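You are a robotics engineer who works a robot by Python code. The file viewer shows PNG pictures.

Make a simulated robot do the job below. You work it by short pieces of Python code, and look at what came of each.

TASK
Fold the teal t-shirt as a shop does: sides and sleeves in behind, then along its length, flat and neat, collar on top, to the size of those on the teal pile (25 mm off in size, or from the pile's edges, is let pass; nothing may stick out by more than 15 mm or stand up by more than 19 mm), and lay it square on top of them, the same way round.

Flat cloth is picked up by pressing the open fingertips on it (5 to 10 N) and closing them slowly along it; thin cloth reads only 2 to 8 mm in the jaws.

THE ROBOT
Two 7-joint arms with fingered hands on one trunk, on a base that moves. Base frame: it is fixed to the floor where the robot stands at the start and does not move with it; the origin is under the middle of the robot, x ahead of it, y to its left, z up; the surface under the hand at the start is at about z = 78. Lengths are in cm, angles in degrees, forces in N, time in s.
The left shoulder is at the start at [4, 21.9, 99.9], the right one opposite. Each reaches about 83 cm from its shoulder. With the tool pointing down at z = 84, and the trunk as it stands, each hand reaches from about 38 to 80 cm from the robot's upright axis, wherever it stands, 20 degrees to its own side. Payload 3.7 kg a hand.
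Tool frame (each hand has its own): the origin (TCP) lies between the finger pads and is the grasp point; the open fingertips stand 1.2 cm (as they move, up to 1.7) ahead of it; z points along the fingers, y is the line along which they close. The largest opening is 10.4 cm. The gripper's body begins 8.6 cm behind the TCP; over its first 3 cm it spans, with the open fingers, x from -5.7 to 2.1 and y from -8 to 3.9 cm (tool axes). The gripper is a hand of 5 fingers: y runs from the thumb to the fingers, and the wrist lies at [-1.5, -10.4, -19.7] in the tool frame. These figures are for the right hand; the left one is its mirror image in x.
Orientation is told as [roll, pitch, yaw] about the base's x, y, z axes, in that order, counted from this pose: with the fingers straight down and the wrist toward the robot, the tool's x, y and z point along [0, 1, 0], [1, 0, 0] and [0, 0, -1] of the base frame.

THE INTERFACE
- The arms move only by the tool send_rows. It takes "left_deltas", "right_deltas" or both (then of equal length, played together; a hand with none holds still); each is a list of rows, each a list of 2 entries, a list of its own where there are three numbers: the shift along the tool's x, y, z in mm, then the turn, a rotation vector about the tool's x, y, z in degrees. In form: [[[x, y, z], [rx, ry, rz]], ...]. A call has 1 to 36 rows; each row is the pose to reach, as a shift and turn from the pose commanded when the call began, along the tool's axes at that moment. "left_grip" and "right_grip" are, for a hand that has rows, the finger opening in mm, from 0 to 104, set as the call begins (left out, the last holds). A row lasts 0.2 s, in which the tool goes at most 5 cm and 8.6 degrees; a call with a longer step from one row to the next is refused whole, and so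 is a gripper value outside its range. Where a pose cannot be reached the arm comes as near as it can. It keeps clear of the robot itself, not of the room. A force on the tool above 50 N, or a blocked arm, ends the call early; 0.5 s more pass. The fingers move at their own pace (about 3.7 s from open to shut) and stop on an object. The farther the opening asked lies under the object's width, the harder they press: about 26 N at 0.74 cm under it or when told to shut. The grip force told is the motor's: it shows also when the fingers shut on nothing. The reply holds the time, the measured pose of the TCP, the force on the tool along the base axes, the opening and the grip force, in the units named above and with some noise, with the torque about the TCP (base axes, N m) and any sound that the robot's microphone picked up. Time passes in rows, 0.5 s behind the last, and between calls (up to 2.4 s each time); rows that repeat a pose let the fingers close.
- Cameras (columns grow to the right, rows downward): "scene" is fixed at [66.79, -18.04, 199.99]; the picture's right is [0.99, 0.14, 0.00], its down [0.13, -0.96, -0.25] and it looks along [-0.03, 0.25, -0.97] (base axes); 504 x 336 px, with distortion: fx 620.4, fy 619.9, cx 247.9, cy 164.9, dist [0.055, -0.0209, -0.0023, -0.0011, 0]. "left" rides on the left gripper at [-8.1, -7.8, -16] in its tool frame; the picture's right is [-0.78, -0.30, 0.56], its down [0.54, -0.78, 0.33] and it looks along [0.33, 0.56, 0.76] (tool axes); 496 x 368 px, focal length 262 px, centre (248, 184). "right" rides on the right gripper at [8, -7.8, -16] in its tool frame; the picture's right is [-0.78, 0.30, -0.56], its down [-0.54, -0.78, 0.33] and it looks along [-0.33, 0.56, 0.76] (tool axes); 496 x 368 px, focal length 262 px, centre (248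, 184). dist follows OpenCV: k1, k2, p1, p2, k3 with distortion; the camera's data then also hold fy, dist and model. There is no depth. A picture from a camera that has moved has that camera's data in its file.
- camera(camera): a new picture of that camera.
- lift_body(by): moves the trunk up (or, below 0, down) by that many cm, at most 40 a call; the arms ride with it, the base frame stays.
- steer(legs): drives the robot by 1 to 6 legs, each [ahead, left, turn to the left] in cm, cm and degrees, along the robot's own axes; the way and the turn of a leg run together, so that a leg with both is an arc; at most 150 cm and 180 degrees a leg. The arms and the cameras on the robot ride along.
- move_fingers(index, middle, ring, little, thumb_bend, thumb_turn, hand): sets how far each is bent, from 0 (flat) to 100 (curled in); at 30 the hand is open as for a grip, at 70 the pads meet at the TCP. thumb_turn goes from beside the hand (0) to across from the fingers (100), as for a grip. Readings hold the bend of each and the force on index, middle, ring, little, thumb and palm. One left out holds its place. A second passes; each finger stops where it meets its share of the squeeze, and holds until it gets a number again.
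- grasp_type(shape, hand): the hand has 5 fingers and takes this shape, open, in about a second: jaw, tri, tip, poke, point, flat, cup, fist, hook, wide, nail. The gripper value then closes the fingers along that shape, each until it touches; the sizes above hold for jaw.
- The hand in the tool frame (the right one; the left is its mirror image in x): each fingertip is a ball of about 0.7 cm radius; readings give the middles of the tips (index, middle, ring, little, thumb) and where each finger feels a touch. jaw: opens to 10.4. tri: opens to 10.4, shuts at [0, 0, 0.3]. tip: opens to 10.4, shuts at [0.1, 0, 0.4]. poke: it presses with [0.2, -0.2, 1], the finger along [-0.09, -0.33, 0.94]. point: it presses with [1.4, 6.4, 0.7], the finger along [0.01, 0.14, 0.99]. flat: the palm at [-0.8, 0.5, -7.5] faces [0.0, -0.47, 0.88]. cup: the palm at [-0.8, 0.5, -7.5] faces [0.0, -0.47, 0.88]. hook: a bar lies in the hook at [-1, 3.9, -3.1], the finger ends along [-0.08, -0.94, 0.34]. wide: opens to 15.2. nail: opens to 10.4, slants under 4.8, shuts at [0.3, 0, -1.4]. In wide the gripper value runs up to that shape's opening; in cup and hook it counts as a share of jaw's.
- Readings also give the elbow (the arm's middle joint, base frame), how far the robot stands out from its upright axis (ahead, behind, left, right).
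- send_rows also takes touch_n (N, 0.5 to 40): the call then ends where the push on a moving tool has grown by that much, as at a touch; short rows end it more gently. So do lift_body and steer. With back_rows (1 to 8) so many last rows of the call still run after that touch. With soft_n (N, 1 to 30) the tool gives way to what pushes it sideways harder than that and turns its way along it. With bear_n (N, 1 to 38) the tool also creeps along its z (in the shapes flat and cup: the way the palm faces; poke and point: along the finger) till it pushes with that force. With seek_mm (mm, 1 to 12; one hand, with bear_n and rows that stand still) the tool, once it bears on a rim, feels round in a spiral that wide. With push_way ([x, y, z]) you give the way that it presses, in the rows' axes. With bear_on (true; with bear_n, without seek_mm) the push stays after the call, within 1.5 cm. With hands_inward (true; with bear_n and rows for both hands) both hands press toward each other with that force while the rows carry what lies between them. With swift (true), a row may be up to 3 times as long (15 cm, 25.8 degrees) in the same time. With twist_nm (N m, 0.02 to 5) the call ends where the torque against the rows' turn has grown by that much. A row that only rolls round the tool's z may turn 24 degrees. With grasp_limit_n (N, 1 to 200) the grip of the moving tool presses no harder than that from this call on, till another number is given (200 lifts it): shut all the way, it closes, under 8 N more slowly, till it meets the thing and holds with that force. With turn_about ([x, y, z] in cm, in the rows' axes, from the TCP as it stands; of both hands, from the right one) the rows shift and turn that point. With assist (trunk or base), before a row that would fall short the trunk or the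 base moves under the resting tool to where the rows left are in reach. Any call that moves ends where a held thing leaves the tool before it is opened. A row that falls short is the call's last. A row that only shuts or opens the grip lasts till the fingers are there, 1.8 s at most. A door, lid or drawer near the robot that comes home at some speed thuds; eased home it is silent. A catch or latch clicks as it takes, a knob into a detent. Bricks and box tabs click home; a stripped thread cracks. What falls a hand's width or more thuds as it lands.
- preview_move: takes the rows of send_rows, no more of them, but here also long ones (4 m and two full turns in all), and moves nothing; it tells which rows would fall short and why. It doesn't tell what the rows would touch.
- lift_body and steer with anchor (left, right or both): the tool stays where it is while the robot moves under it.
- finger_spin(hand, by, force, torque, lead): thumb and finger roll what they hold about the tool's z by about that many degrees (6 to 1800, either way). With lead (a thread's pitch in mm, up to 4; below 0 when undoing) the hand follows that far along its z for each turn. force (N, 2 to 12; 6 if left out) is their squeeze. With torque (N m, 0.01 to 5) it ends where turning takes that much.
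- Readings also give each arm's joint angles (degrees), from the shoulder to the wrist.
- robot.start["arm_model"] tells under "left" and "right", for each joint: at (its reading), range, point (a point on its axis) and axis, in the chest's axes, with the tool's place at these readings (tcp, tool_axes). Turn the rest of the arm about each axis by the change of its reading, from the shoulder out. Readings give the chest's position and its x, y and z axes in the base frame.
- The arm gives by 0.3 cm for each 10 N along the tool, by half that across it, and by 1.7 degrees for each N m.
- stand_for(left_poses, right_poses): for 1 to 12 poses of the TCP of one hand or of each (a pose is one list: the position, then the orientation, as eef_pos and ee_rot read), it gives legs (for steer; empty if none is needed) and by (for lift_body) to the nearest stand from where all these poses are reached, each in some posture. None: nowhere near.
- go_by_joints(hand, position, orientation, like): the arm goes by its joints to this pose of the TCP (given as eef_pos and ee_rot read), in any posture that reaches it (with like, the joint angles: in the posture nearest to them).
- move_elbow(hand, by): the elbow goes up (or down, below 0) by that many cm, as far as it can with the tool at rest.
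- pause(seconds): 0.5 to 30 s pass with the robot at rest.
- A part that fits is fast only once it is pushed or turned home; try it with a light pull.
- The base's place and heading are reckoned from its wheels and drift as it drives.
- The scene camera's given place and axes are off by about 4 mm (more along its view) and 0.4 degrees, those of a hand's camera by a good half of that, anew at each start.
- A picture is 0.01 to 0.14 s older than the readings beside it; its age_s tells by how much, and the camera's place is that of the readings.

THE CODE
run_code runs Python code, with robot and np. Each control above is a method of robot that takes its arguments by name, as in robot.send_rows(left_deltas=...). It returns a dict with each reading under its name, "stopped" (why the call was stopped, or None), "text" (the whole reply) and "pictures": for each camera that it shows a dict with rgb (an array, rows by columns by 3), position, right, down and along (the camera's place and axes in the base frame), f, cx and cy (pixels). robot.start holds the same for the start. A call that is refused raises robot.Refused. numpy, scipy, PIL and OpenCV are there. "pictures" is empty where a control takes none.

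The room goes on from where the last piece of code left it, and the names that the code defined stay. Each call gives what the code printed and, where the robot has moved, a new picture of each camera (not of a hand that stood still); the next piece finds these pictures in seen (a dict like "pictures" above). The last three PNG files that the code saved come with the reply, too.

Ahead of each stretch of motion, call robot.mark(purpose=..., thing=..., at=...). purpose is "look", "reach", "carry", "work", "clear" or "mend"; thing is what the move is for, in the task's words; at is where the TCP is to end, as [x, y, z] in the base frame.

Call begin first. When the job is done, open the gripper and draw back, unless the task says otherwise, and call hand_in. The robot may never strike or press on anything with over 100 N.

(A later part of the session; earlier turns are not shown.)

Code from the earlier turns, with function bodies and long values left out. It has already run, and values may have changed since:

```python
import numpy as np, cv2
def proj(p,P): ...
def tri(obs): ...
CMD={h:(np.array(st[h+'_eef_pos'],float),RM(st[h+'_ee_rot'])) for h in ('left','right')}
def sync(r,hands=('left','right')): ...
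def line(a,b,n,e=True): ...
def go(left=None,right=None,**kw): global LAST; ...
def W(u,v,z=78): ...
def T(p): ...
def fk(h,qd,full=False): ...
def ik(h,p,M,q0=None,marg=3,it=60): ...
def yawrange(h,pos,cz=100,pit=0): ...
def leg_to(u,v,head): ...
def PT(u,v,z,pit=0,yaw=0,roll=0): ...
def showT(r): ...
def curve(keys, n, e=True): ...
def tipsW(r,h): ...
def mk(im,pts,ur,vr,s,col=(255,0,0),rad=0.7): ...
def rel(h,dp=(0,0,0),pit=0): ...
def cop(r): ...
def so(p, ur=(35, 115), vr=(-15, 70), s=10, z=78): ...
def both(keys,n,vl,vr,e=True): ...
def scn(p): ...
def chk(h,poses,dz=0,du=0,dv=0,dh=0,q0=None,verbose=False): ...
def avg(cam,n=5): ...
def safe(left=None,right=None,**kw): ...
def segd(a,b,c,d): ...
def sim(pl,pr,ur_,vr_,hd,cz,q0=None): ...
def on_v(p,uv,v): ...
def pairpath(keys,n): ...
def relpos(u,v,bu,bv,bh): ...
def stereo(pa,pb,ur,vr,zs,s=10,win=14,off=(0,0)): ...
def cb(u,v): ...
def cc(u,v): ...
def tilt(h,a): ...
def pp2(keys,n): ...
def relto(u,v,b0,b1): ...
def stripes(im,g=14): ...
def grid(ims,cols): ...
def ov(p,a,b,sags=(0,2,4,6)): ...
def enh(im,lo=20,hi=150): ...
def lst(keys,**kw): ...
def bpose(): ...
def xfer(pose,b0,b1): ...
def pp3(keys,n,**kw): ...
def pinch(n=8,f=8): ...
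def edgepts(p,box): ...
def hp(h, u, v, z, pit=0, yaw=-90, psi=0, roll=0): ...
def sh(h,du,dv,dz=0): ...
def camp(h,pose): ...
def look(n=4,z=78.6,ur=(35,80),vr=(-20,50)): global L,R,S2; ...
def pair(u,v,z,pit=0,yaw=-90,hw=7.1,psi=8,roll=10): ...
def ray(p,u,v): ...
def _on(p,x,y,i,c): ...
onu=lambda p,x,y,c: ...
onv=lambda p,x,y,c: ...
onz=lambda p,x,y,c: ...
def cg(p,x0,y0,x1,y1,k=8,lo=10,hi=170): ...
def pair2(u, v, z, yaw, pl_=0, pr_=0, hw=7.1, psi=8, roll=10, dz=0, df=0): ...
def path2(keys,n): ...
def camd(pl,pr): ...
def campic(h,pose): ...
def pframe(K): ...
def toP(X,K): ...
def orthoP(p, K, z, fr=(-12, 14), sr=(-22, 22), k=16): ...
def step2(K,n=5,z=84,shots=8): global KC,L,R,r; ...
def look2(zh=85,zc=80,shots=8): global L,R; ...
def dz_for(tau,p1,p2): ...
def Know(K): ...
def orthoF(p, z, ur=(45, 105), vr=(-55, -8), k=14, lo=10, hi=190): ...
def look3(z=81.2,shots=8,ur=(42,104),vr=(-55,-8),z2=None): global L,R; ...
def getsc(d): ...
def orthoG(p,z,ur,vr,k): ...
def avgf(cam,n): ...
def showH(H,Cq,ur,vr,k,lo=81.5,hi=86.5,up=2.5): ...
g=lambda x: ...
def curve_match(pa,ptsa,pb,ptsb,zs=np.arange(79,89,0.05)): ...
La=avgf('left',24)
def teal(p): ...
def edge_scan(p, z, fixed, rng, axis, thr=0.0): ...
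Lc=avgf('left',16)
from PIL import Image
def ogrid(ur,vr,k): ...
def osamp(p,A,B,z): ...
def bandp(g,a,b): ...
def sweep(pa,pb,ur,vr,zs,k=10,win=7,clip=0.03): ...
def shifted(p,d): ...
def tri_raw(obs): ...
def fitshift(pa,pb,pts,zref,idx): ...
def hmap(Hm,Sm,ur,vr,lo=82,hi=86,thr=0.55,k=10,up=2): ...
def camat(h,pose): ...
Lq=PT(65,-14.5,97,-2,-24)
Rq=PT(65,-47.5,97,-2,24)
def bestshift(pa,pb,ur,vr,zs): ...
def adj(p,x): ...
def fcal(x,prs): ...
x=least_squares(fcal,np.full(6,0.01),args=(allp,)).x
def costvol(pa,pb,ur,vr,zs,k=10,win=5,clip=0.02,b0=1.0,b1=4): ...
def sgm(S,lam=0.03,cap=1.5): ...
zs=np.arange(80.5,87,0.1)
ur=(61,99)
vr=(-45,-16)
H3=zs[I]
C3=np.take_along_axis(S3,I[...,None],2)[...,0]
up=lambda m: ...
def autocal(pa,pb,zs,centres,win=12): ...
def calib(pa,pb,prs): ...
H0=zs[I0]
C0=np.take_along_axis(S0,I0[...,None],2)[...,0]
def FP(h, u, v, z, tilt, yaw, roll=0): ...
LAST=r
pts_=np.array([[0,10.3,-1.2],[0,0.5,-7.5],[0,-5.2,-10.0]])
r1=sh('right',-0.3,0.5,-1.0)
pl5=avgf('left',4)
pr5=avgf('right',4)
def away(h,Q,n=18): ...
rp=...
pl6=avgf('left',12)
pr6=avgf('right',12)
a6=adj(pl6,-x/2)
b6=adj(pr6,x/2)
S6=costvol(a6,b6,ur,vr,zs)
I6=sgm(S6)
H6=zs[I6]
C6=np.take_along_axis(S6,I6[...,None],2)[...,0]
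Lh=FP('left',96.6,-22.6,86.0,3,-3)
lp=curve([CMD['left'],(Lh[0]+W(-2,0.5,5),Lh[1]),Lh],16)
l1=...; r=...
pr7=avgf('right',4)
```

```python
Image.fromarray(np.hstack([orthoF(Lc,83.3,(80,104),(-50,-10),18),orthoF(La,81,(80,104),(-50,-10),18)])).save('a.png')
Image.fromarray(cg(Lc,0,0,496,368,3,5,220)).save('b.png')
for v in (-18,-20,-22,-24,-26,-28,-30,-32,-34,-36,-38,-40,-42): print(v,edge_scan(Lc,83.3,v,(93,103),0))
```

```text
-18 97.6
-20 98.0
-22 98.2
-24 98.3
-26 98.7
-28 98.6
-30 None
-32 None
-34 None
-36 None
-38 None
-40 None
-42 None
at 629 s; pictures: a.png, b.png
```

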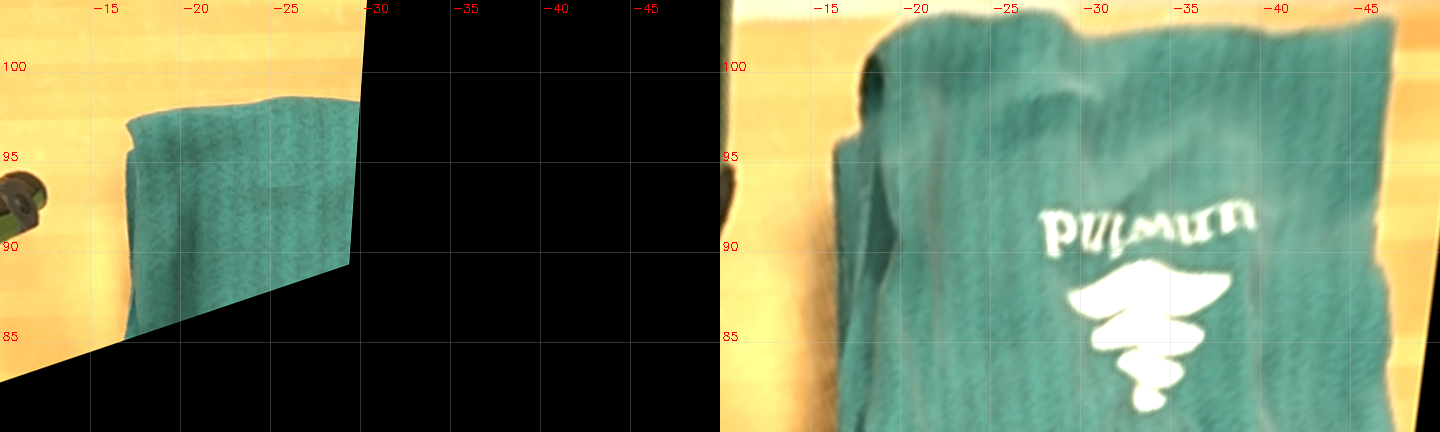

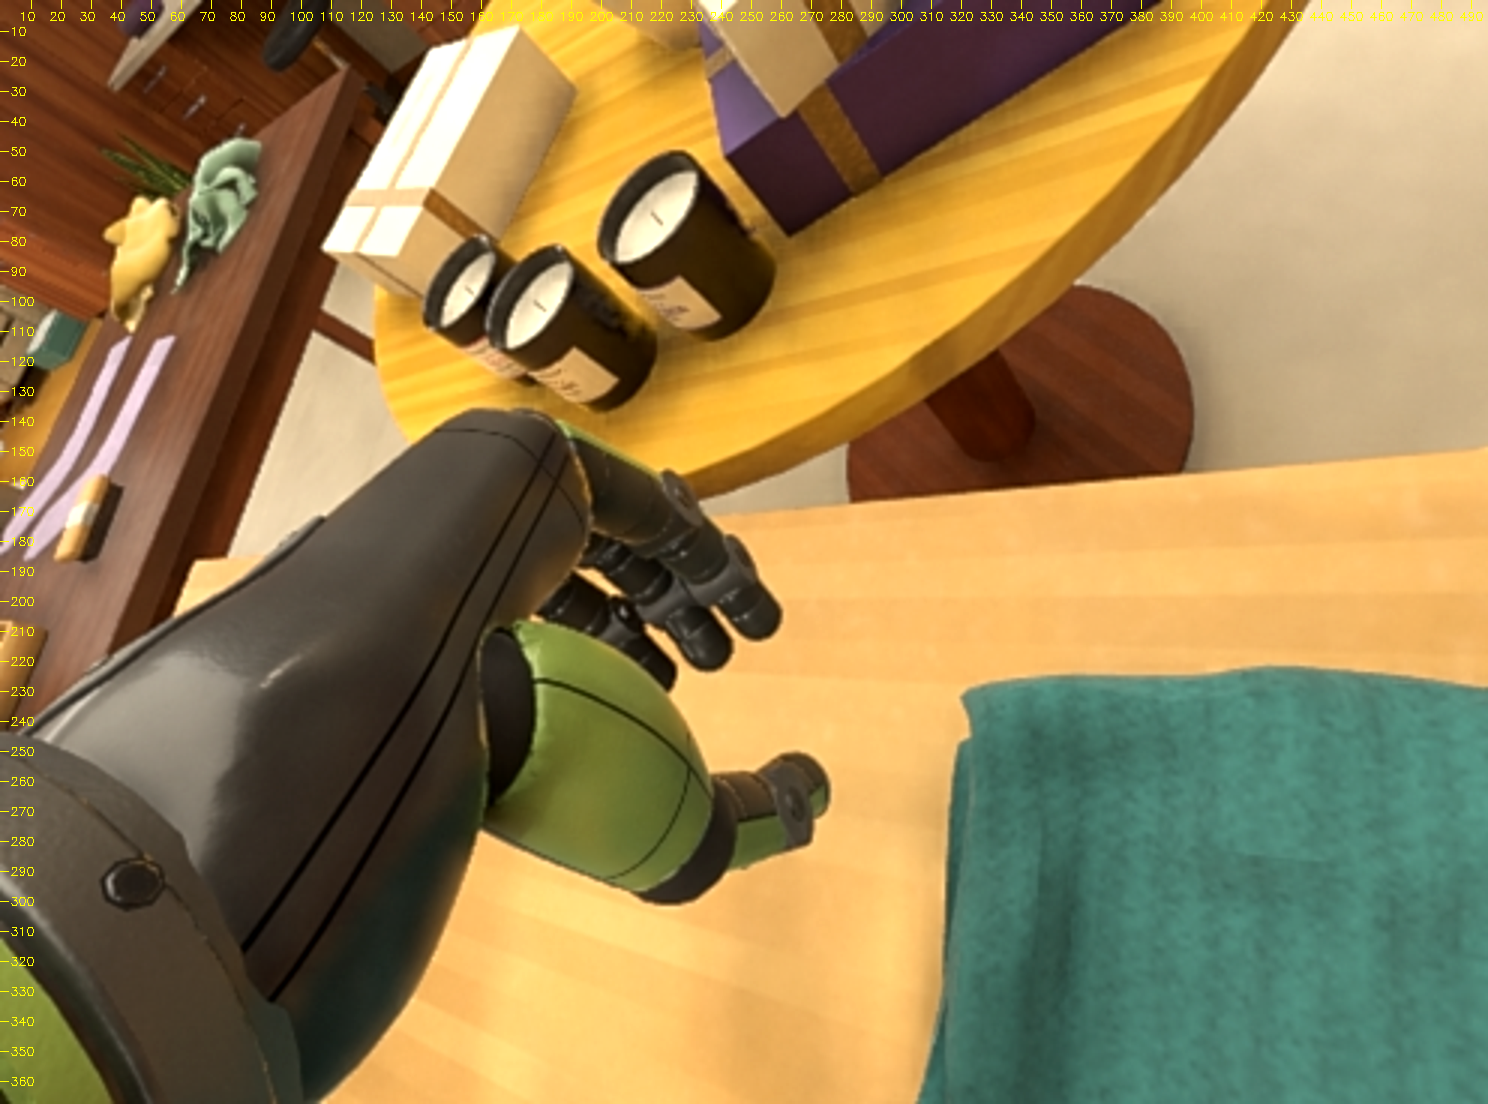

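```python
ims=[]
for nm in ('L34','R34','L36','R36','L38','R38','L39','R39','L40','R40','L41','R41'):
    im=orthoF(globals()[nm],80.8,(86,108),(-50,-10),10); cv2.putText(im,nm,(330,210),0,0.6,(255,255,0),2); ims.append(im)
Image.fromarray(np.vstack([np.hstack(ims[i:i+4]) for i in (0,4,8)])).save('a.png')
ims=[]
for nm in ('L42','R42','L43','R43','L44','R44','L20','R20','L45','R45','La','Rb'):
    im=orthoF(globals()[nm],80.8,(86,108),(-50,-10),10); cv2.putText(im,nm,(330,210),0,0.6,(255,255,0),2); ims.append(im)
Image.fromarray(np.vstack([np.hstack(ims[i:i+4]) for i in (0,4,8)])).save('b.png')
```

```text
at 629 s; pictures: a.png, b.png
```

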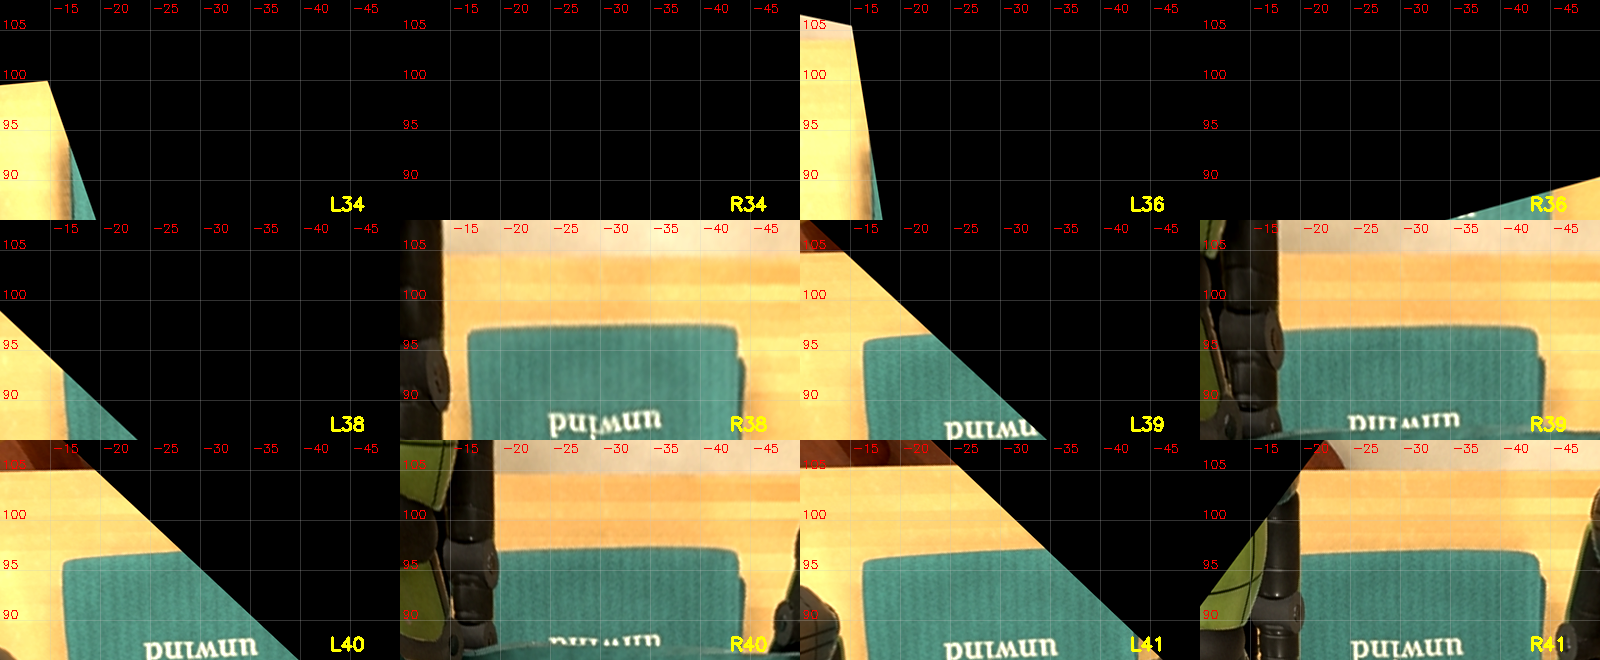

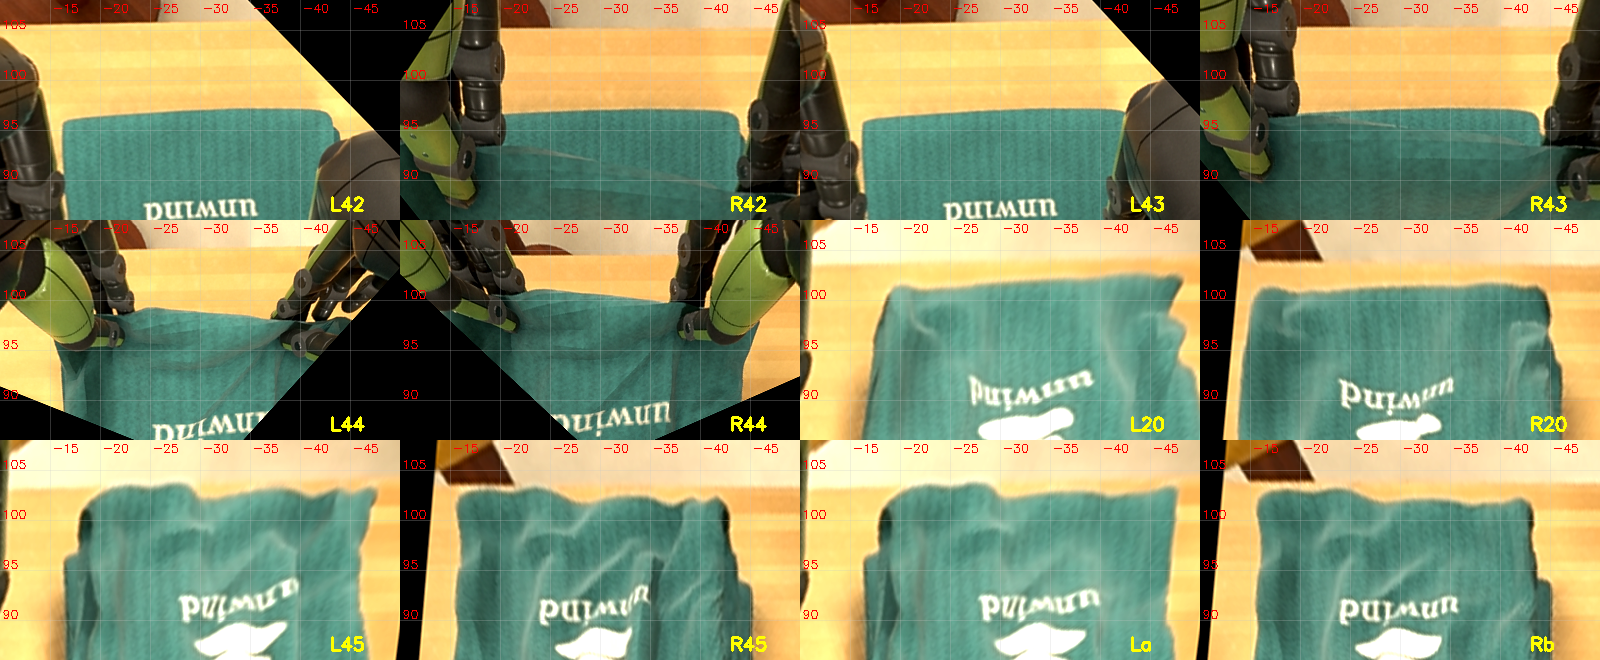

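```python
def table_edge(p,v):
    t=np.linspace(104,111,300); q=proj(p,np.array([W(x_,v,78) for x_ in t])).astype(np.float32)
    if not np.isfinite(q).all() or q.min()<0 or q[:,0].max()>495 or q[:,1].max()>367: return None
    a=cv2.remap(p['rgb'].astype(np.float32),q[None,:,0],q[None,:,1],cv2.INTER_LINEAR)[0]
    d=np.linalg.norm(a-np.median(a[:40],0),axis=1); e=np.median(d[-30:]); return round(float(t[np.argmax(d>e/2)]),2)
vsL=(-17.5,-18,-20,-22,-24,-26,-28,-30,-34,-38,-41)
for nm,z in (('L42',80.6),('L43',80.6),('L41',80.6),('R42',80.6),('Lc',83.5)):
    p_=globals()[nm]; print(nm,[edge_scan(p_,z,v,(93,103),0) if nm!='R42' else edge_scan(p_,z,v,(96,103),0) for v in vsL],'table',[table_edge(p_,v) for v in (-18,-22,-26,-28)])
```

```text
L42 [96.2, 96.3, 96.5, 96.7, 96.8, 96.9, 97.0, 97.1, 97.3, 97.3, None] table [107.02, 107.07, 107.11, 107.14]
L43 [96.3, 96.3, 96.5, 96.6, 96.8, 96.9, 97.0, 97.1, 97.3, 97.3, 97.2] table [107.02, 107.07, 107.09, 107.14]
L41 [96.2, 96.3, 96.5, 96.6, 96.8, 96.9, 97.0, None, None, None, None] table [106.95, None, None, None]
R42 [None, None, None, 96.8, 96.9, 97.0, 97.1, 97.1, 97.3, 97.2, 97.1] table [105.1, 107.11, 107.04, 107.09]
Lc [97.4, 97.6, 97.9, 98.1, 98.3, 98.6, 98.6, None, None, None, None] table [107.04, 107.09, 106.81, 106.29]
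at 629 s; pictures: none, as the robot has not moved
```

```python
sync(LAST,['left'])
robot.mark(purpose='work',thing='teal t-shirt: pat the far left corner flat',at=[float(x) for x in CMD['left'][0]+W(-0.4,0,-2.6)])
l1=sh('left',-0.4,0,-0.8)
r=go(left=line(CMD['left'],l1,4)+[l1]*10,bear_n=10); showT(r)
print(np.array([T(x) for x in tipsW(r,'left')]).round(1))
pr7=avgf('right',4)
Image.fromarray(cg(pr7,0,0,306,260,4,5,200)).save('a.png')
```

```text
t 632.3 stopped None
left [ 87.51 -23.12  76.7 ] [  0.4 -25.7  -3.3] F [ 2.7  1.3 10.5] gap 9.6 gf 0.0 ff [0.1, 0.1, 0.0, 0.1, 0.0, 0.0] q [78.5, 21.2, -114.8, 84.0, 7.2, -59.7, 109.7] elb [ 60.   3. 105.]
right [ 65.15 -47.39  96.57] [-0.3 -1.2 23.8] F [0.5 1.  0. ] gap 0.0 gf 0.0 ff [0.0, 0.0, 0.1, 0.1, 0.0, 0.1] q [92.9, 64.6, -83.2, 129.0, -107.1, 66.4, -139.6] elb [ 40. -77. 113.]
base [ 24.1 -26.7] -4.2 chest [ 24.2 -26.4 111.5] out [72.0, 37.0, 39.0, 56.0]
[[ 95.  -24.8  83.1]
 [ 96.3 -22.6  83.1]
 [ 95.5 -20.3  83.1]
 [ 93.  -18.   83.2]
 [ 90.4 -27.3  83.5]]
at 632 s; pictures: scene, left, a.png
```

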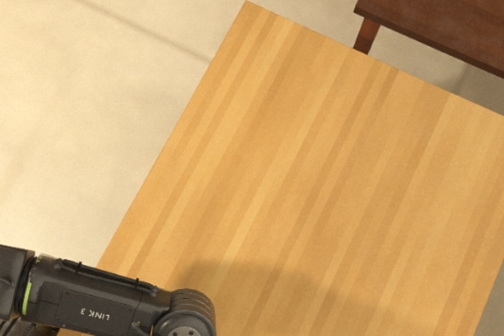

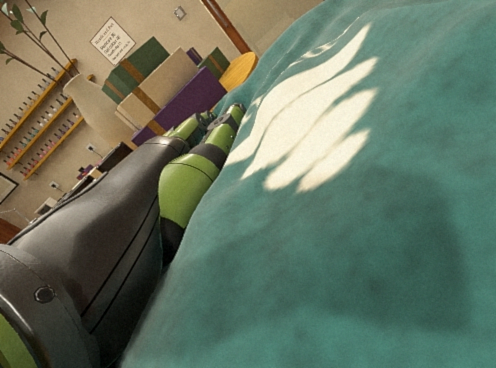

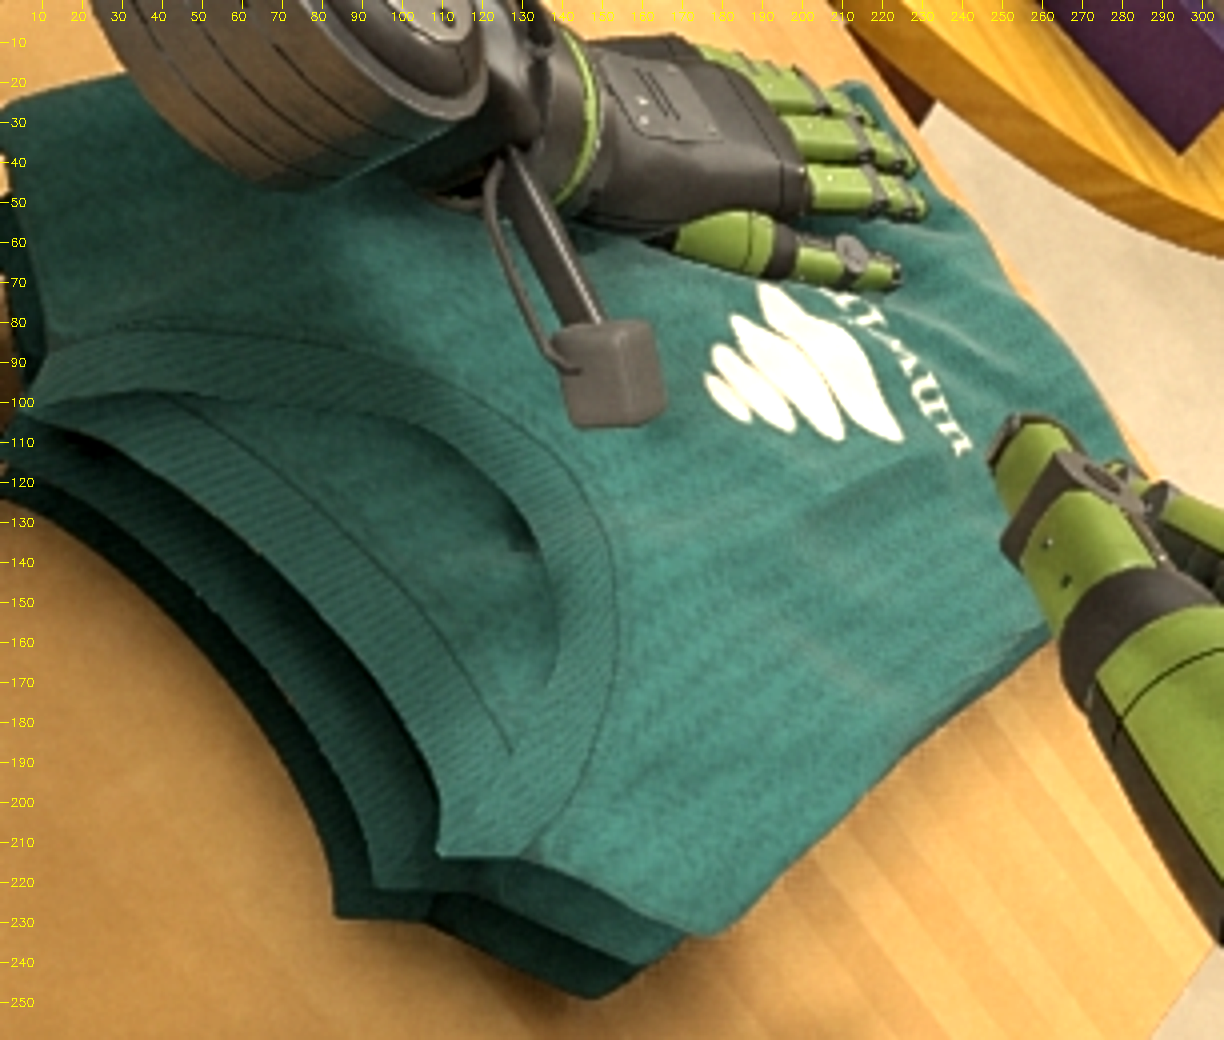

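```python
Lv=PT(96,-20,100,4,-16)
c_=camat('left',Lv); print(T(c_['position']).round(1),proj(c_,np.array([W(98,-17,83),W(98.5,-31,83),W(99,-44,83),W(90,-44,83),W(107,-31,78),W(85,-16,83)])).round().tolist())
lp=curve([CMD['left'],sh('left',0,0,2.5),sh('left',0,0,6.0),Lv],16)
print([min(round(float((p[0]+p[1]@q)[2]),1) for p in lp[2:]) for q in pts_])
robot.mark(purpose='clear',thing='teal t-shirt on the pile',at=[float(x) for x in Lv[0]])
r=safe(left=lp); showT(r)
Ld=avgf('left',8); pr8=avgf('right',10)
Image.fromarray(orthoF(Ld,83,(75,110),(-50,-10),20)).save('a.png')
print([edge_scan(Ld,83.0,v,(93,103),0) for v in vsL],'table',[table_edge(Ld,v) for v in (-22,-26,-28,-34,-40)])
```

```text
[ 87.4 -25.9 116.5] [[297.0, 254.0], [373.0, 172.0], [453.0, 85.0], [546.0, 123.0], [334.0, 150.0], [372.0, 358.0]]
[87.3, 88.7, 88.5]
t 636.0 stopped None
left [ 96.41 -19.96  99.01] [ -0.5   5.5 -16. ] F [ 0.3  0.6 -0.1] gap 0.0 gf 0.0 ff [0.0, 0.0, 0.1, 0.0, 0.1, 0.0] q [99.5, 5.9, -95.6, 25.6, 94.0, -65.2, 9.0] elb [ 61.  -6. 116.]
right [ 65.18 -47.43  96.56] [-0.2 -1.2 23.8] F [0.6 0.8 0. ] gap 0.0 gf 0.0 ff [0.1, 0.0, 0.0, 0.0, 0.1, 0.0] q [93.9, 64.6, -83.3, 129.2, -106.4, 66.7, -139.5] elb [ 40. -77. 113.]
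base [ 24.1 -26.7] -4.2 chest [ 24.4 -26.5 111.1] out [84.0, 37.0, 29.0, 56.0]
[95.8, 98.0, 98.3, 98.5, 98.4, 98.8, 98.9, 98.5, 98.3, 98.3, 98.0] table [107.16, 107.21, 107.28, 107.0, 107.51]
at 636 s; pictures: scene, left, a.png
```

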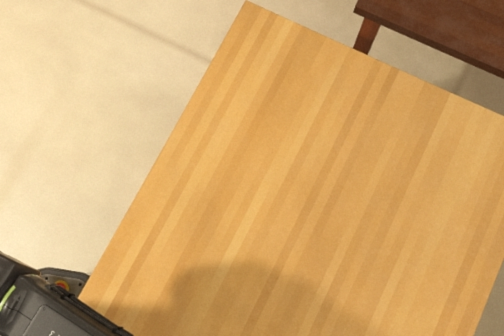

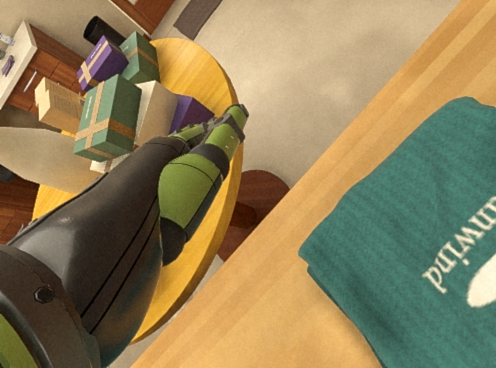

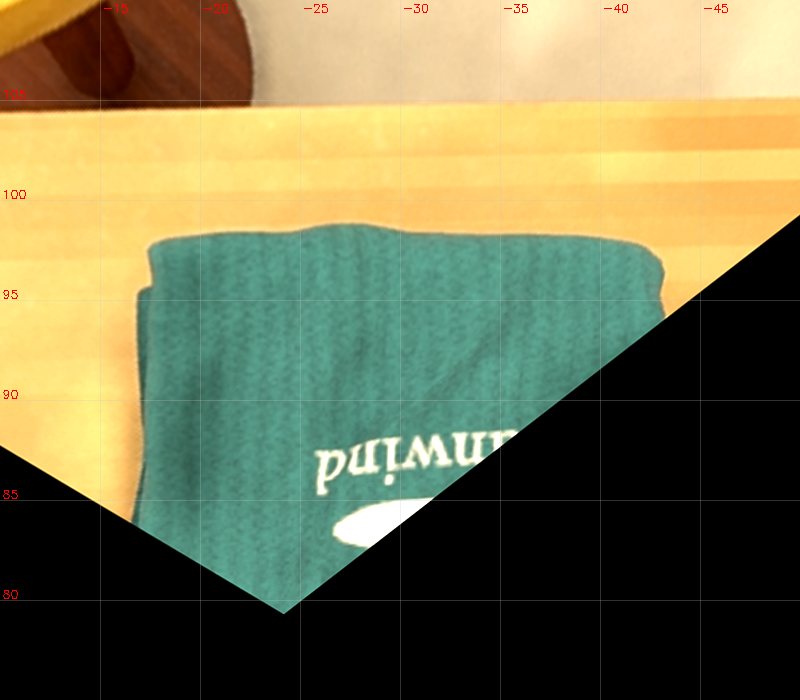

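```python
Le=PT(63,-5.0,103,0,-32); Re=PT(62,-52.8,104,1,25)
robot.mark(purpose='clear',thing='teal t-shirt on the pile',at=[float(x) for x in Le[0]])
r=robot.grasp_type(shape='jaw',hand='left'); r=robot.grasp_type(shape='jaw',hand='right'); LAST=r; sync(r,['left','right'])
lp=line(CMD['left'],Le,16); rp=line(CMD['right'],Re,16)
r=safe(left=lp,right=rp,left_grip=100,right_grip=100); showT(r)
pl9=avgf('left',14); pr9=avgf('right',14)
Image.fromarray(np.hstack([pl9['rgb'],pr9['rgb']])).resize((1736,644),Image.LANCZOS).save('a.png')
Image.fromarray(np.hstack([orthoF(pl9,83.5,(55,103),(-50,-12),16),orthoF(pr9,83.5,(55,103),(-50,-12),16)])).save('b.png')
prs=autocal(pl9,pr9,np.arange(81.7,85.6,0.15),[(u,v) for u in (66,70,74,80,84,88,93) for v in (-26,-30,-34)])
a9,b9=calib(pl9,pr9,prs)
S9=costvol(a9,b9,ur,vr,zs,win=6,b0=1.2,b1=5); I9=sgm(S9); H9=zs[I9]; C9=np.take_along_axis(S9,I9[...,None],2)[...,0]
Image.fromarray(np.hstack([hmap(up(H0),up(C0),ur,vr,82,86,0.3),hmap(up(H9),up(C9),ur,vr,82,86,0.3)])).save('c.png')
```

```text
t 643.0 stopped None
left [ 62.93  -4.92 102.95] [  0.1   0.2 -31.8] F [ 0.5  0.3 -0.2] gap 9.82 gf 0.0 ff [0.1, 0.1, 0.0, 0.0, 0.1, 0.0] q [119.6, 78.9, -95.1, 132.5, 93.2, -71.1, 29.1] elb [ 39.  25. 115.]
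right [ 61.95 -52.71 104.06] [ 0.   1.3 25.3] F [ 0.8  1.3 -0.2] gap 9.62 gf 0.0 ff [0.1, 0.0, 0.0, 0.0, 0.1, 0.1] q [101.9, 72.8, -75.6, 125.7, -87.1, 76.3, -153.9] elb [ 35. -79. 114.]
base [ 24.1 -26.7] -4.2 chest [ 24.2 -26.3 111.3] out [48.0, 37.0, 59.0, 58.0]
(66, -26) [ 0.5  -0.1  82.15]
(66, -30) [ 0.88 -0.1  82.15]
(66, -34) [ 0.82 -0.2  82.3 ]
(70, -30) [ 0.79 -0.2  83.35]
(70, -34) [ 0.62 -0.3  82.75]
(74, -26) [ 0.8  -0.2  84.55]
(74, -30) [ 0.47 -0.2  83.5 ]
(80, -26) [ 0.54 -0.8  82.  ]
(80, -30) [ 0.87 -0.3  83.65]
(80, -34) [ 0.51 -0.4  84.1 ]
(84, -30) [ 0.91 -0.3  83.65]
(84, -34) [ 0.73 -0.4  84.25]
(88, -26) [ 0.51 -0.3  83.35]
(88, -30) [ 0.74 -0.4  83.8 ]
(88, -34) [ 0.62 -0.5  83.8 ]
(93, -30) [ 0.53  0.6  82.9 ]
(93, -34) [ 0.6  -0.1  83.35]
[ 0.2   0.01  0.52 -0.08  0.34  0.4 ]
at 643 s; pictures: scene, right, left, a.png, b.png, c.png
```

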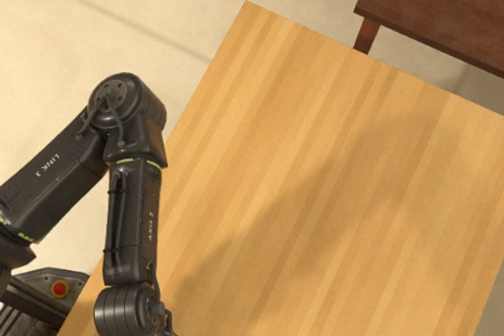

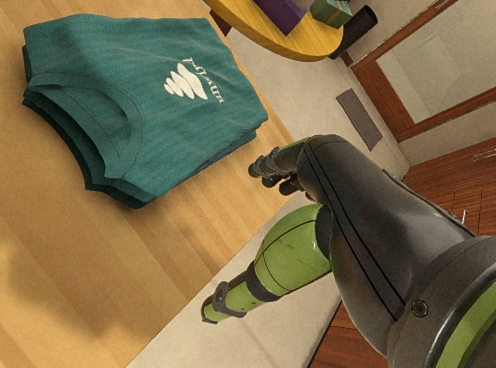

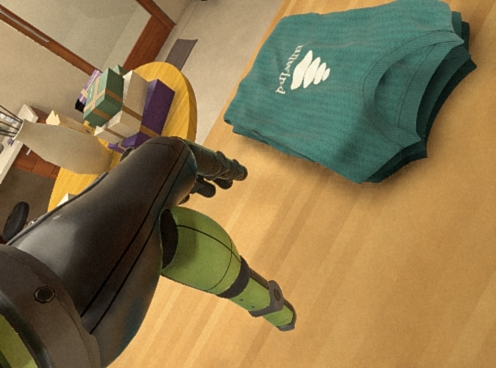

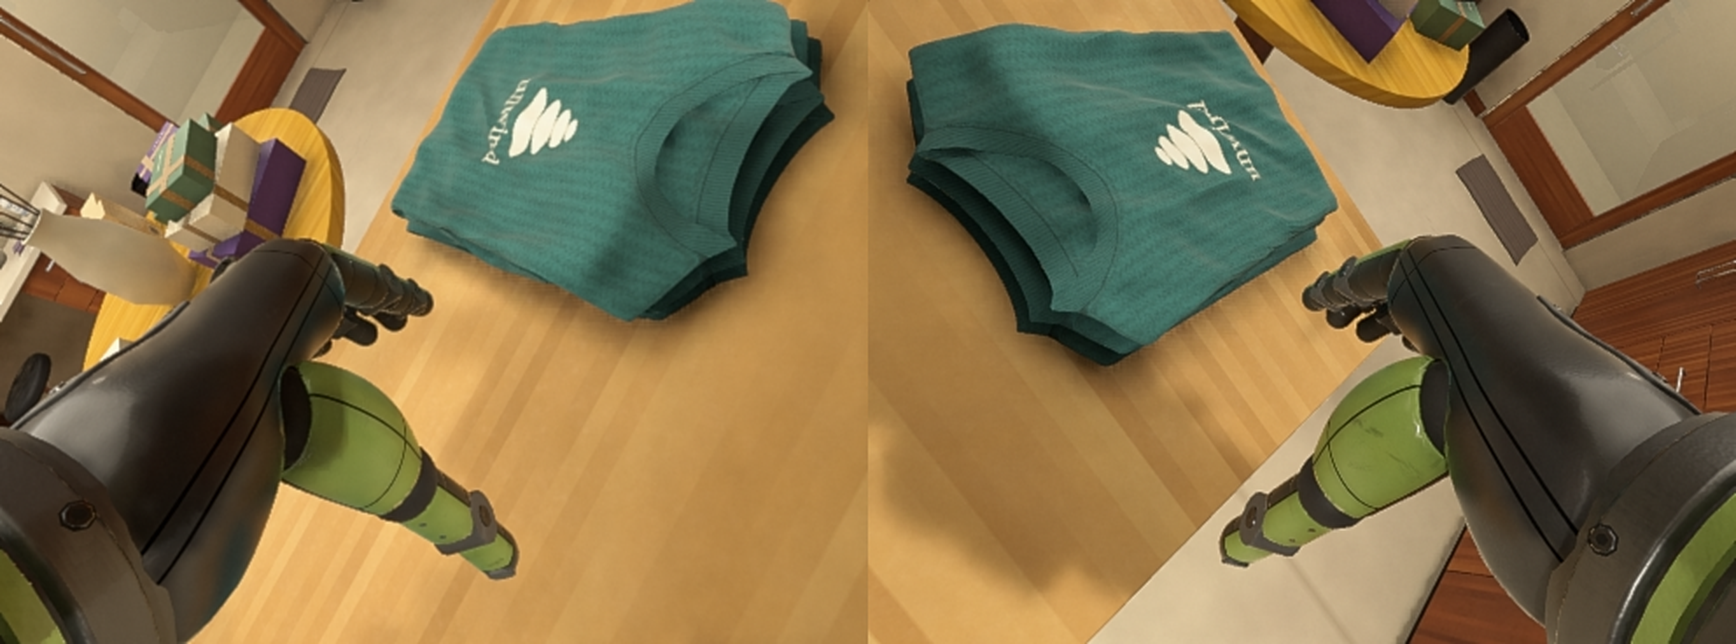

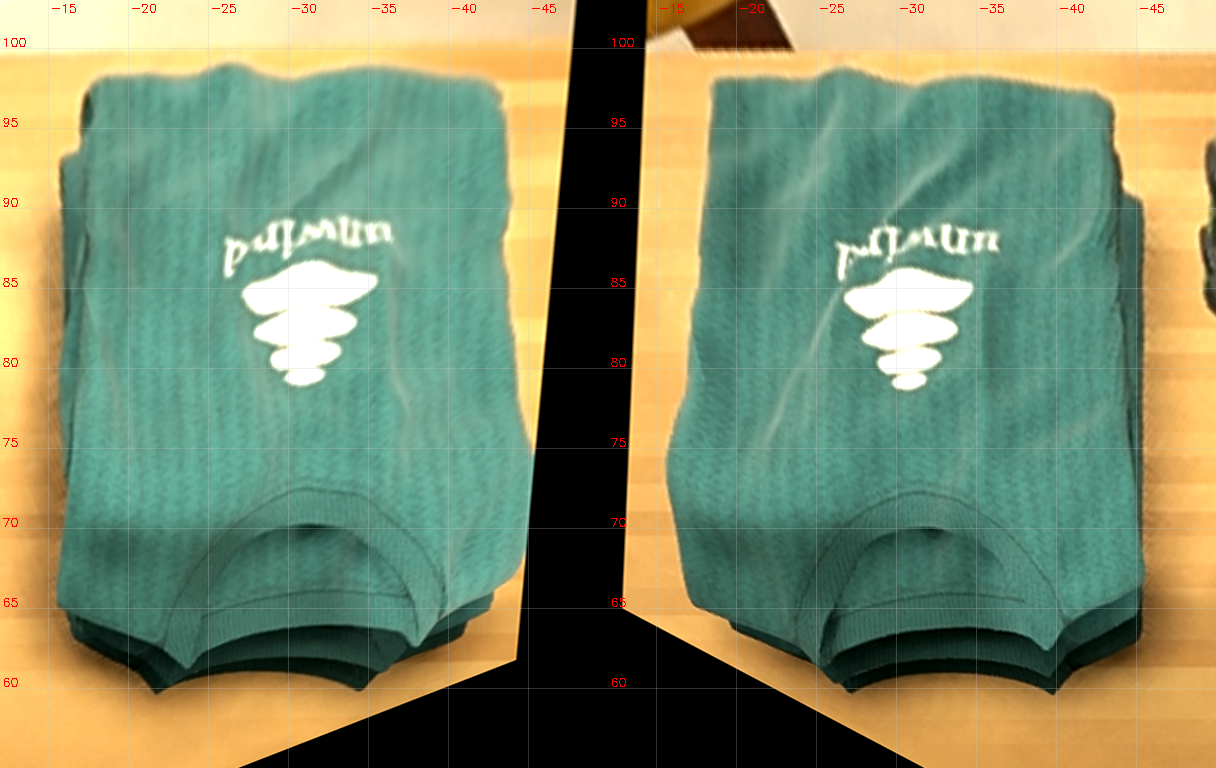

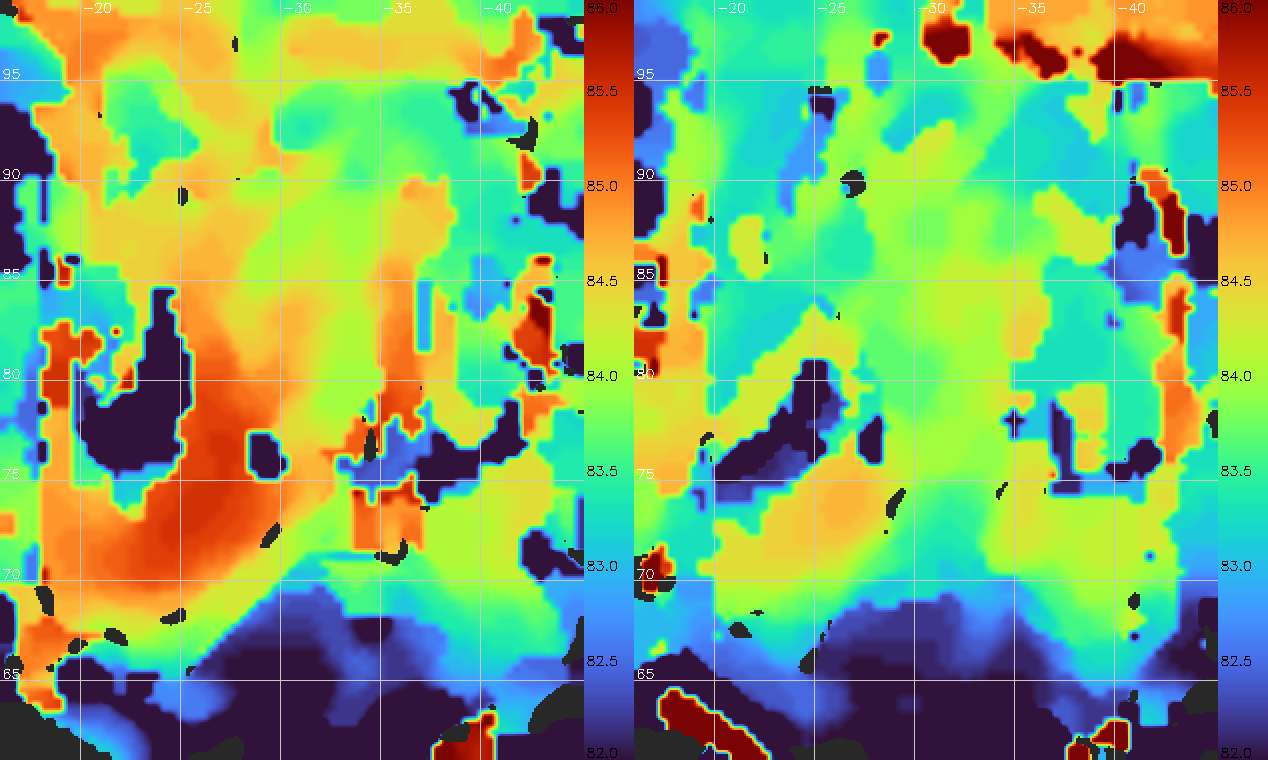

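```python
Image.fromarray(cg(pl9,210,0,490,200,5,5,200)).save('a.png')
Image.fromarray(cg(pr9,10,0,290,220,5,5,200)).save('b.png')
for u_ in (66.5,69,72,75,78,81,85,89,93,96):
    print(u_,'left edge',edge_scan(a9,82.8,u_,(-20,-12),1),edge_scan(b9,83.5,u_,(-20,-13),1),'right edge',edge_scan(b9,82.8,u_,(-41,-49),1),edge_scan(a9,83.5,u_,(-41,-46.5),1),'pile',round(-17.2+0.032*(u_-66),1),round(-44.8+0.044*(u_-70),1))
# height of the far fold: where the grazing ray passes 0.9 cm inside the edge seen from above
for v in (-20,-22,-24,-26,-28,-30,-34,-38,-41):
    e_=edge_scan(Ld,83.0,v,(93,103),0); out=[]
    for p_ in (a9,b9):
        s_=edge_scan(p_,83.5,v,(94,101),0)
        if s_ and e_:
            c=T(p_['position']); out.append(round(83.5+(s_-(e_-0.9))*(c[2]-83.5)/(s_-c[0]),1))
    print(v,e_,out)
```

```text
66.5 left edge -15.2 -16.6 right edge -46.4 None pile -17.2 -45.0
69 left edge -15.8 -16.2 right edge -45.4 None pile -17.1 -44.8
72 left edge -14.8 -15.6 right edge -45.4 None pile -17.0 -44.7
75 left edge -14.7 None right edge -45.4 None pile -16.9 -44.6
78 left edge -14.7 None right edge -45.4 None pile -16.8 -44.4
81 left edge -15.1 None right edge -45.4 None pile -16.7 -44.3
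85 left edge -15.0 None right edge -45.4 None pile -16.6 -44.1
89 left edge -15.6 None right edge -45.5 -43.6 pile -16.5 -44.0
93 left edge -15.9 None right edge -43.9 -43.7 pile -16.3 -43.8
96 left edge -17.2 None right edge -43.4 -43.2 pile -16.2 -43.7
-20 98.3 [np.float64(84.0)]
-22 98.5 [np.float64(83.9)]
-24 98.4 [np.float64(84.0), np.float64(83.8)]
-26 98.8 [np.float64(84.2), np.float64(84.2)]
-28 98.9 [np.float64(83.7), np.float64(83.7)]
-30 98.5 [np.float64(83.6), np.float64(83.7)]
-34 98.3 [np.float64(84.3), np.float64(84.2)]
-38 98.3 [np.float64(84.1), np.float64(83.9)]
-41 98.0 [np.float64(84.0), np.float64(83.8)]
at 643 s; pictures: a.png, b.png
```

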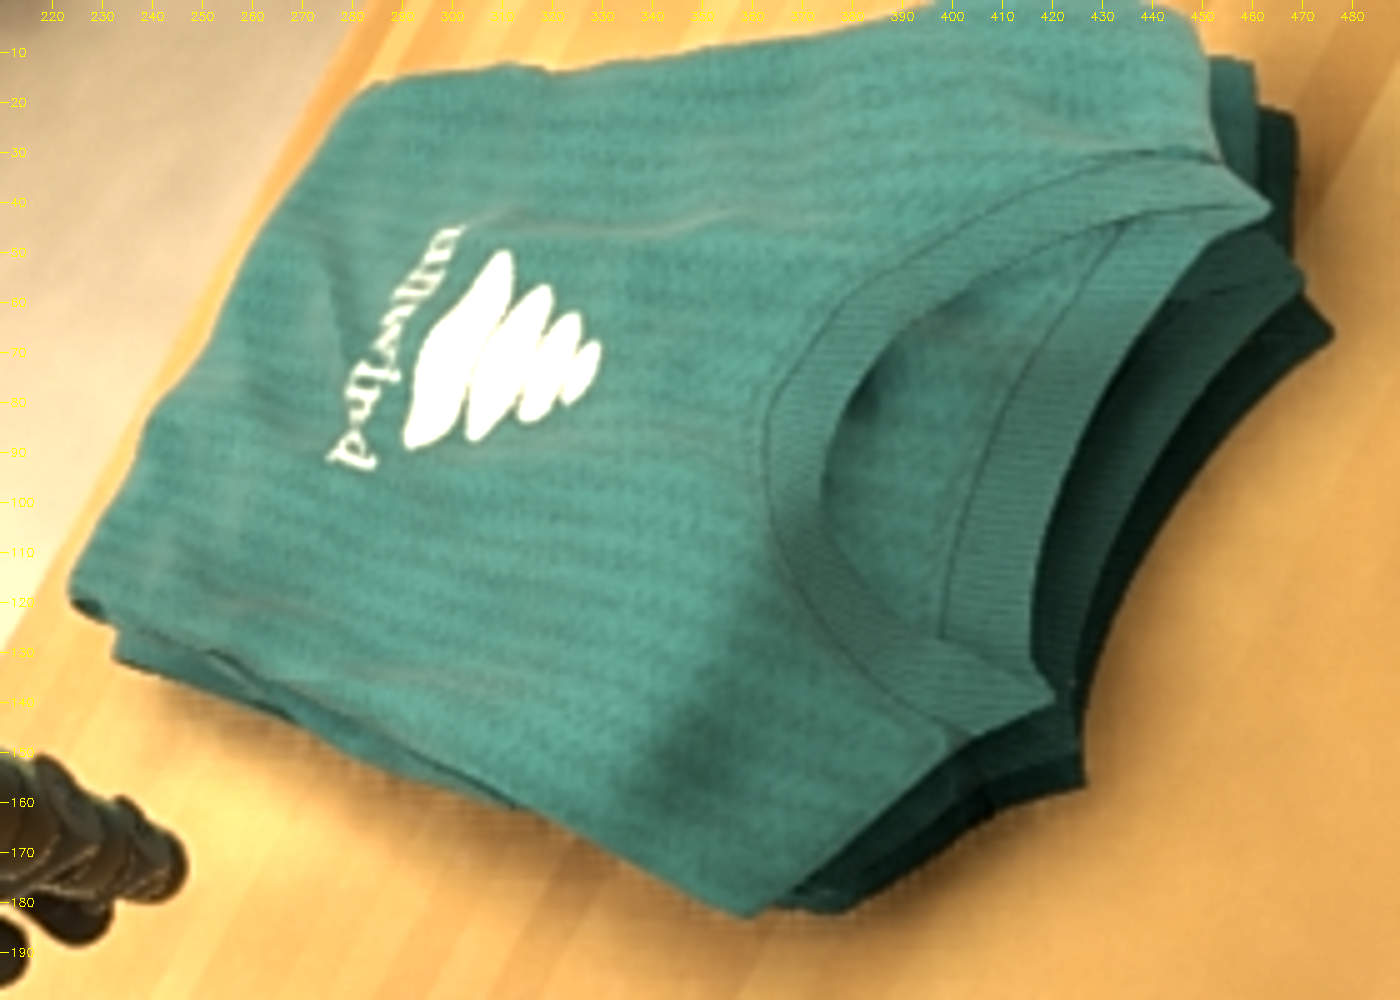

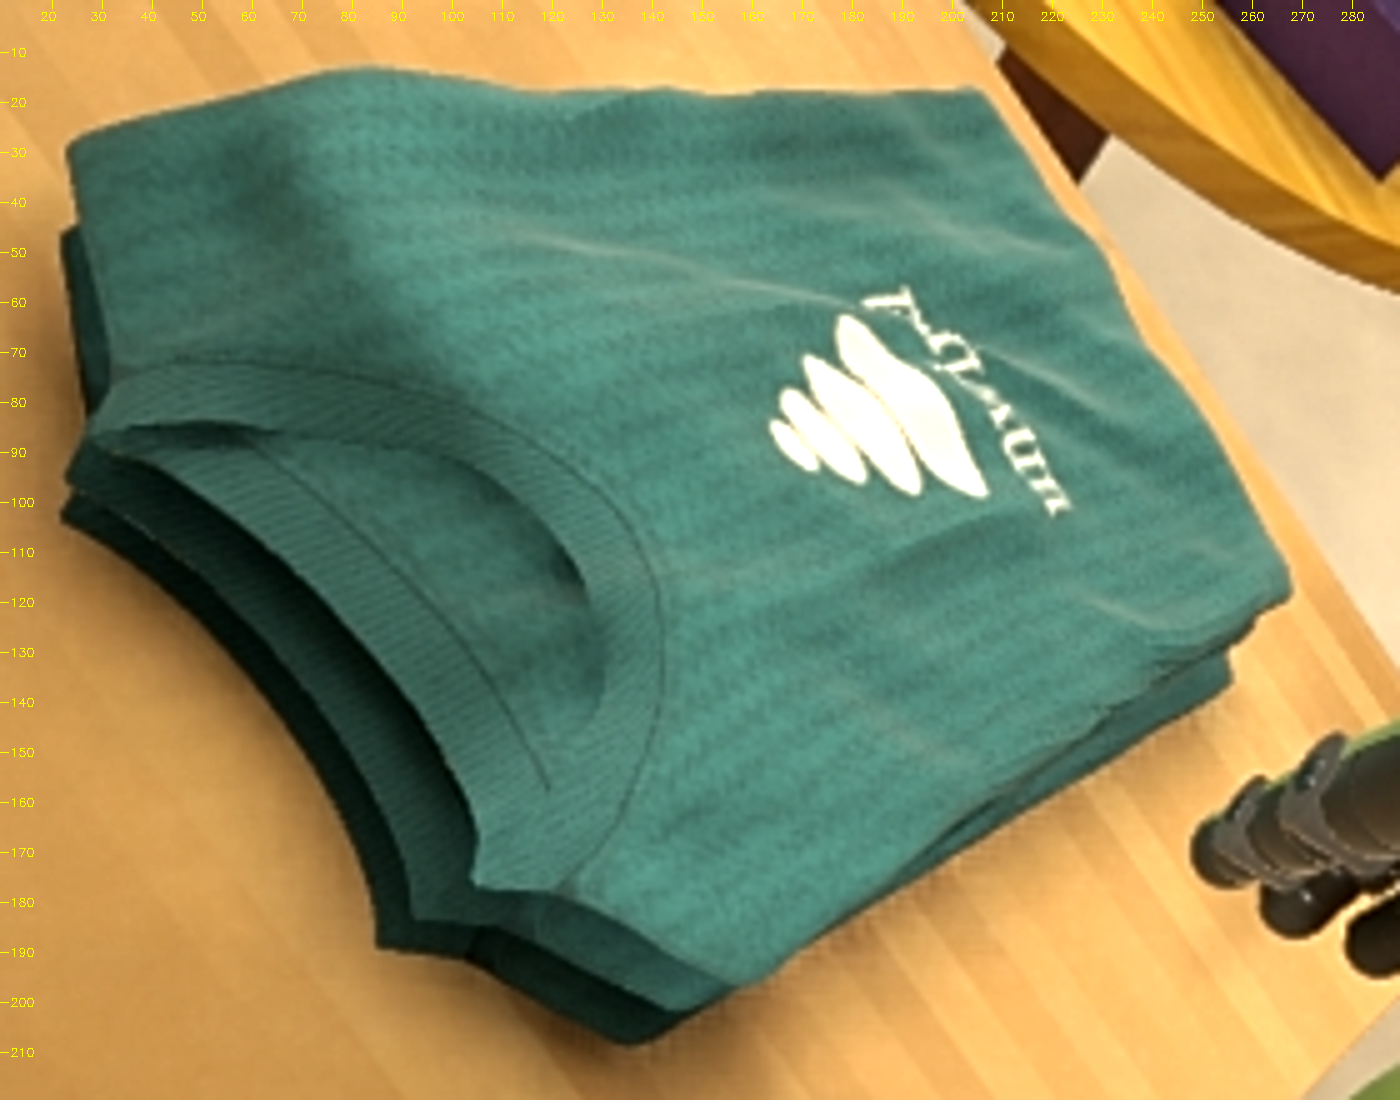

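```python
P9={'tipL':((420.3,138.5),(27.5,86.5)),'tipR':((463.3,40.7),(104,176.3)),'pileTipR':((470.3,55.5),(92,183)),'botTipR':((476,66),(85,188.7)),'botTipL':((426.5,156.8),(21.8,103)),
'shL':((359,183),(23,29.5)),'pileShR':((460,12),(145,201.5)),'farL':((223.5,117),(204.5,17.5)),'farR':((284,16.5),(267.5,117.5))}
for k,(a,b) in P9.items():
    X,e=tri([(a9,*a),(b9,*b)]); print(k,T(X).round(1),np.round(e,1).tolist())
print('left side'); curve_match(a9,[(356,182),(345,177),(335,171),(325,165.5),(315,161)],b9,[(24,28),(40,23.5),(60,18.5),(75,14),(85,13),(100,15),(115,17.5),(130,17.5)],np.arange(80,87,0.05))
# top views from the earlier, nearer poses (little parallax at the near side)
for u_ in (66.5,68,70,72,75,78):
    print(u_,'L',edge_scan(a6,82.8,u_,(-19,-13.5),1),'R',edge_scan(b6,82.8,u_,(-42,-47.5),1),'pile',round(-17.2+0.032*(u_-66),1),round(-44.8+0.044*(u_-70),1))
Image.fromarray(np.hstack([orthoF(a6,82.5,(60,90),(-22,-10),30),orthoF(b6,82.8,(60,90),(-50,-38),30),orthoF(a9,82.5,(60,90),(-22,-10),30),orthoF(b9,82.8,(60,90),(-50,-38),30)])).save('a.png')
```

```text
tipL [ 61.6 -24.3  82.3] [[-0.7, -0.2], [-0.7, 0.3]]
tipR [ 62.8 -39.   82.2] [[0.7, 0.1], [0.6, -0.3]]
pileTipR [ 61.7 -38.6  80. ] [[1.1, 0.2], [0.9, -0.5]]
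botTipR [ 60.9 -38.4  78.1] [[0.8, 0.1], [0.6, -0.3]]
botTipL [ 60.8 -23.8  78.1] [[-0.5, -0.2], [-0.5, 0.2]]
shL [ 65.7 -15.9  82. ] [[-0.1, -0.0], [-0.0, 0.0]]
pileShR [ 65.6 -44.7  81.1] [[-0.1, -0.0], [-0.1, 0.1]]
farL [ 98.  -18.2  83.2] [[-0.2, -0.1], [-0.1, 0.1]]
farR [ 96.7 -43.1  83.5] [[0.2, 0.2], [0.2, -0.2]]
left side
   (356, 182) [ 66.  -15.8  82.2] 0.1
   (345, 177) [ 67.6 -15.8  82.6] 0.2
   (335, 171) [ 69.1 -16.   83.2] 0.2
   (325, 165.5) [ 70.7 -16.1  83.7] 0.1
   (315, 161) [ 72.3 -16.1  84.1] 0.1
66.5 L -15.8 R -45.3 pile -17.2 -45.0
68 L -15.8 R -45.4 pile -17.1 -44.9
70 L -15.9 R -45.1 pile -17.1 -44.8
72 L -15.9 R -45.0 pile -17.0 -44.7
75 L -16.1 R -44.8 pile -16.9 -44.6
78 L -16.0 R -44.6 pile -16.8 -44.4
at 643 s; pictures: a.png
```

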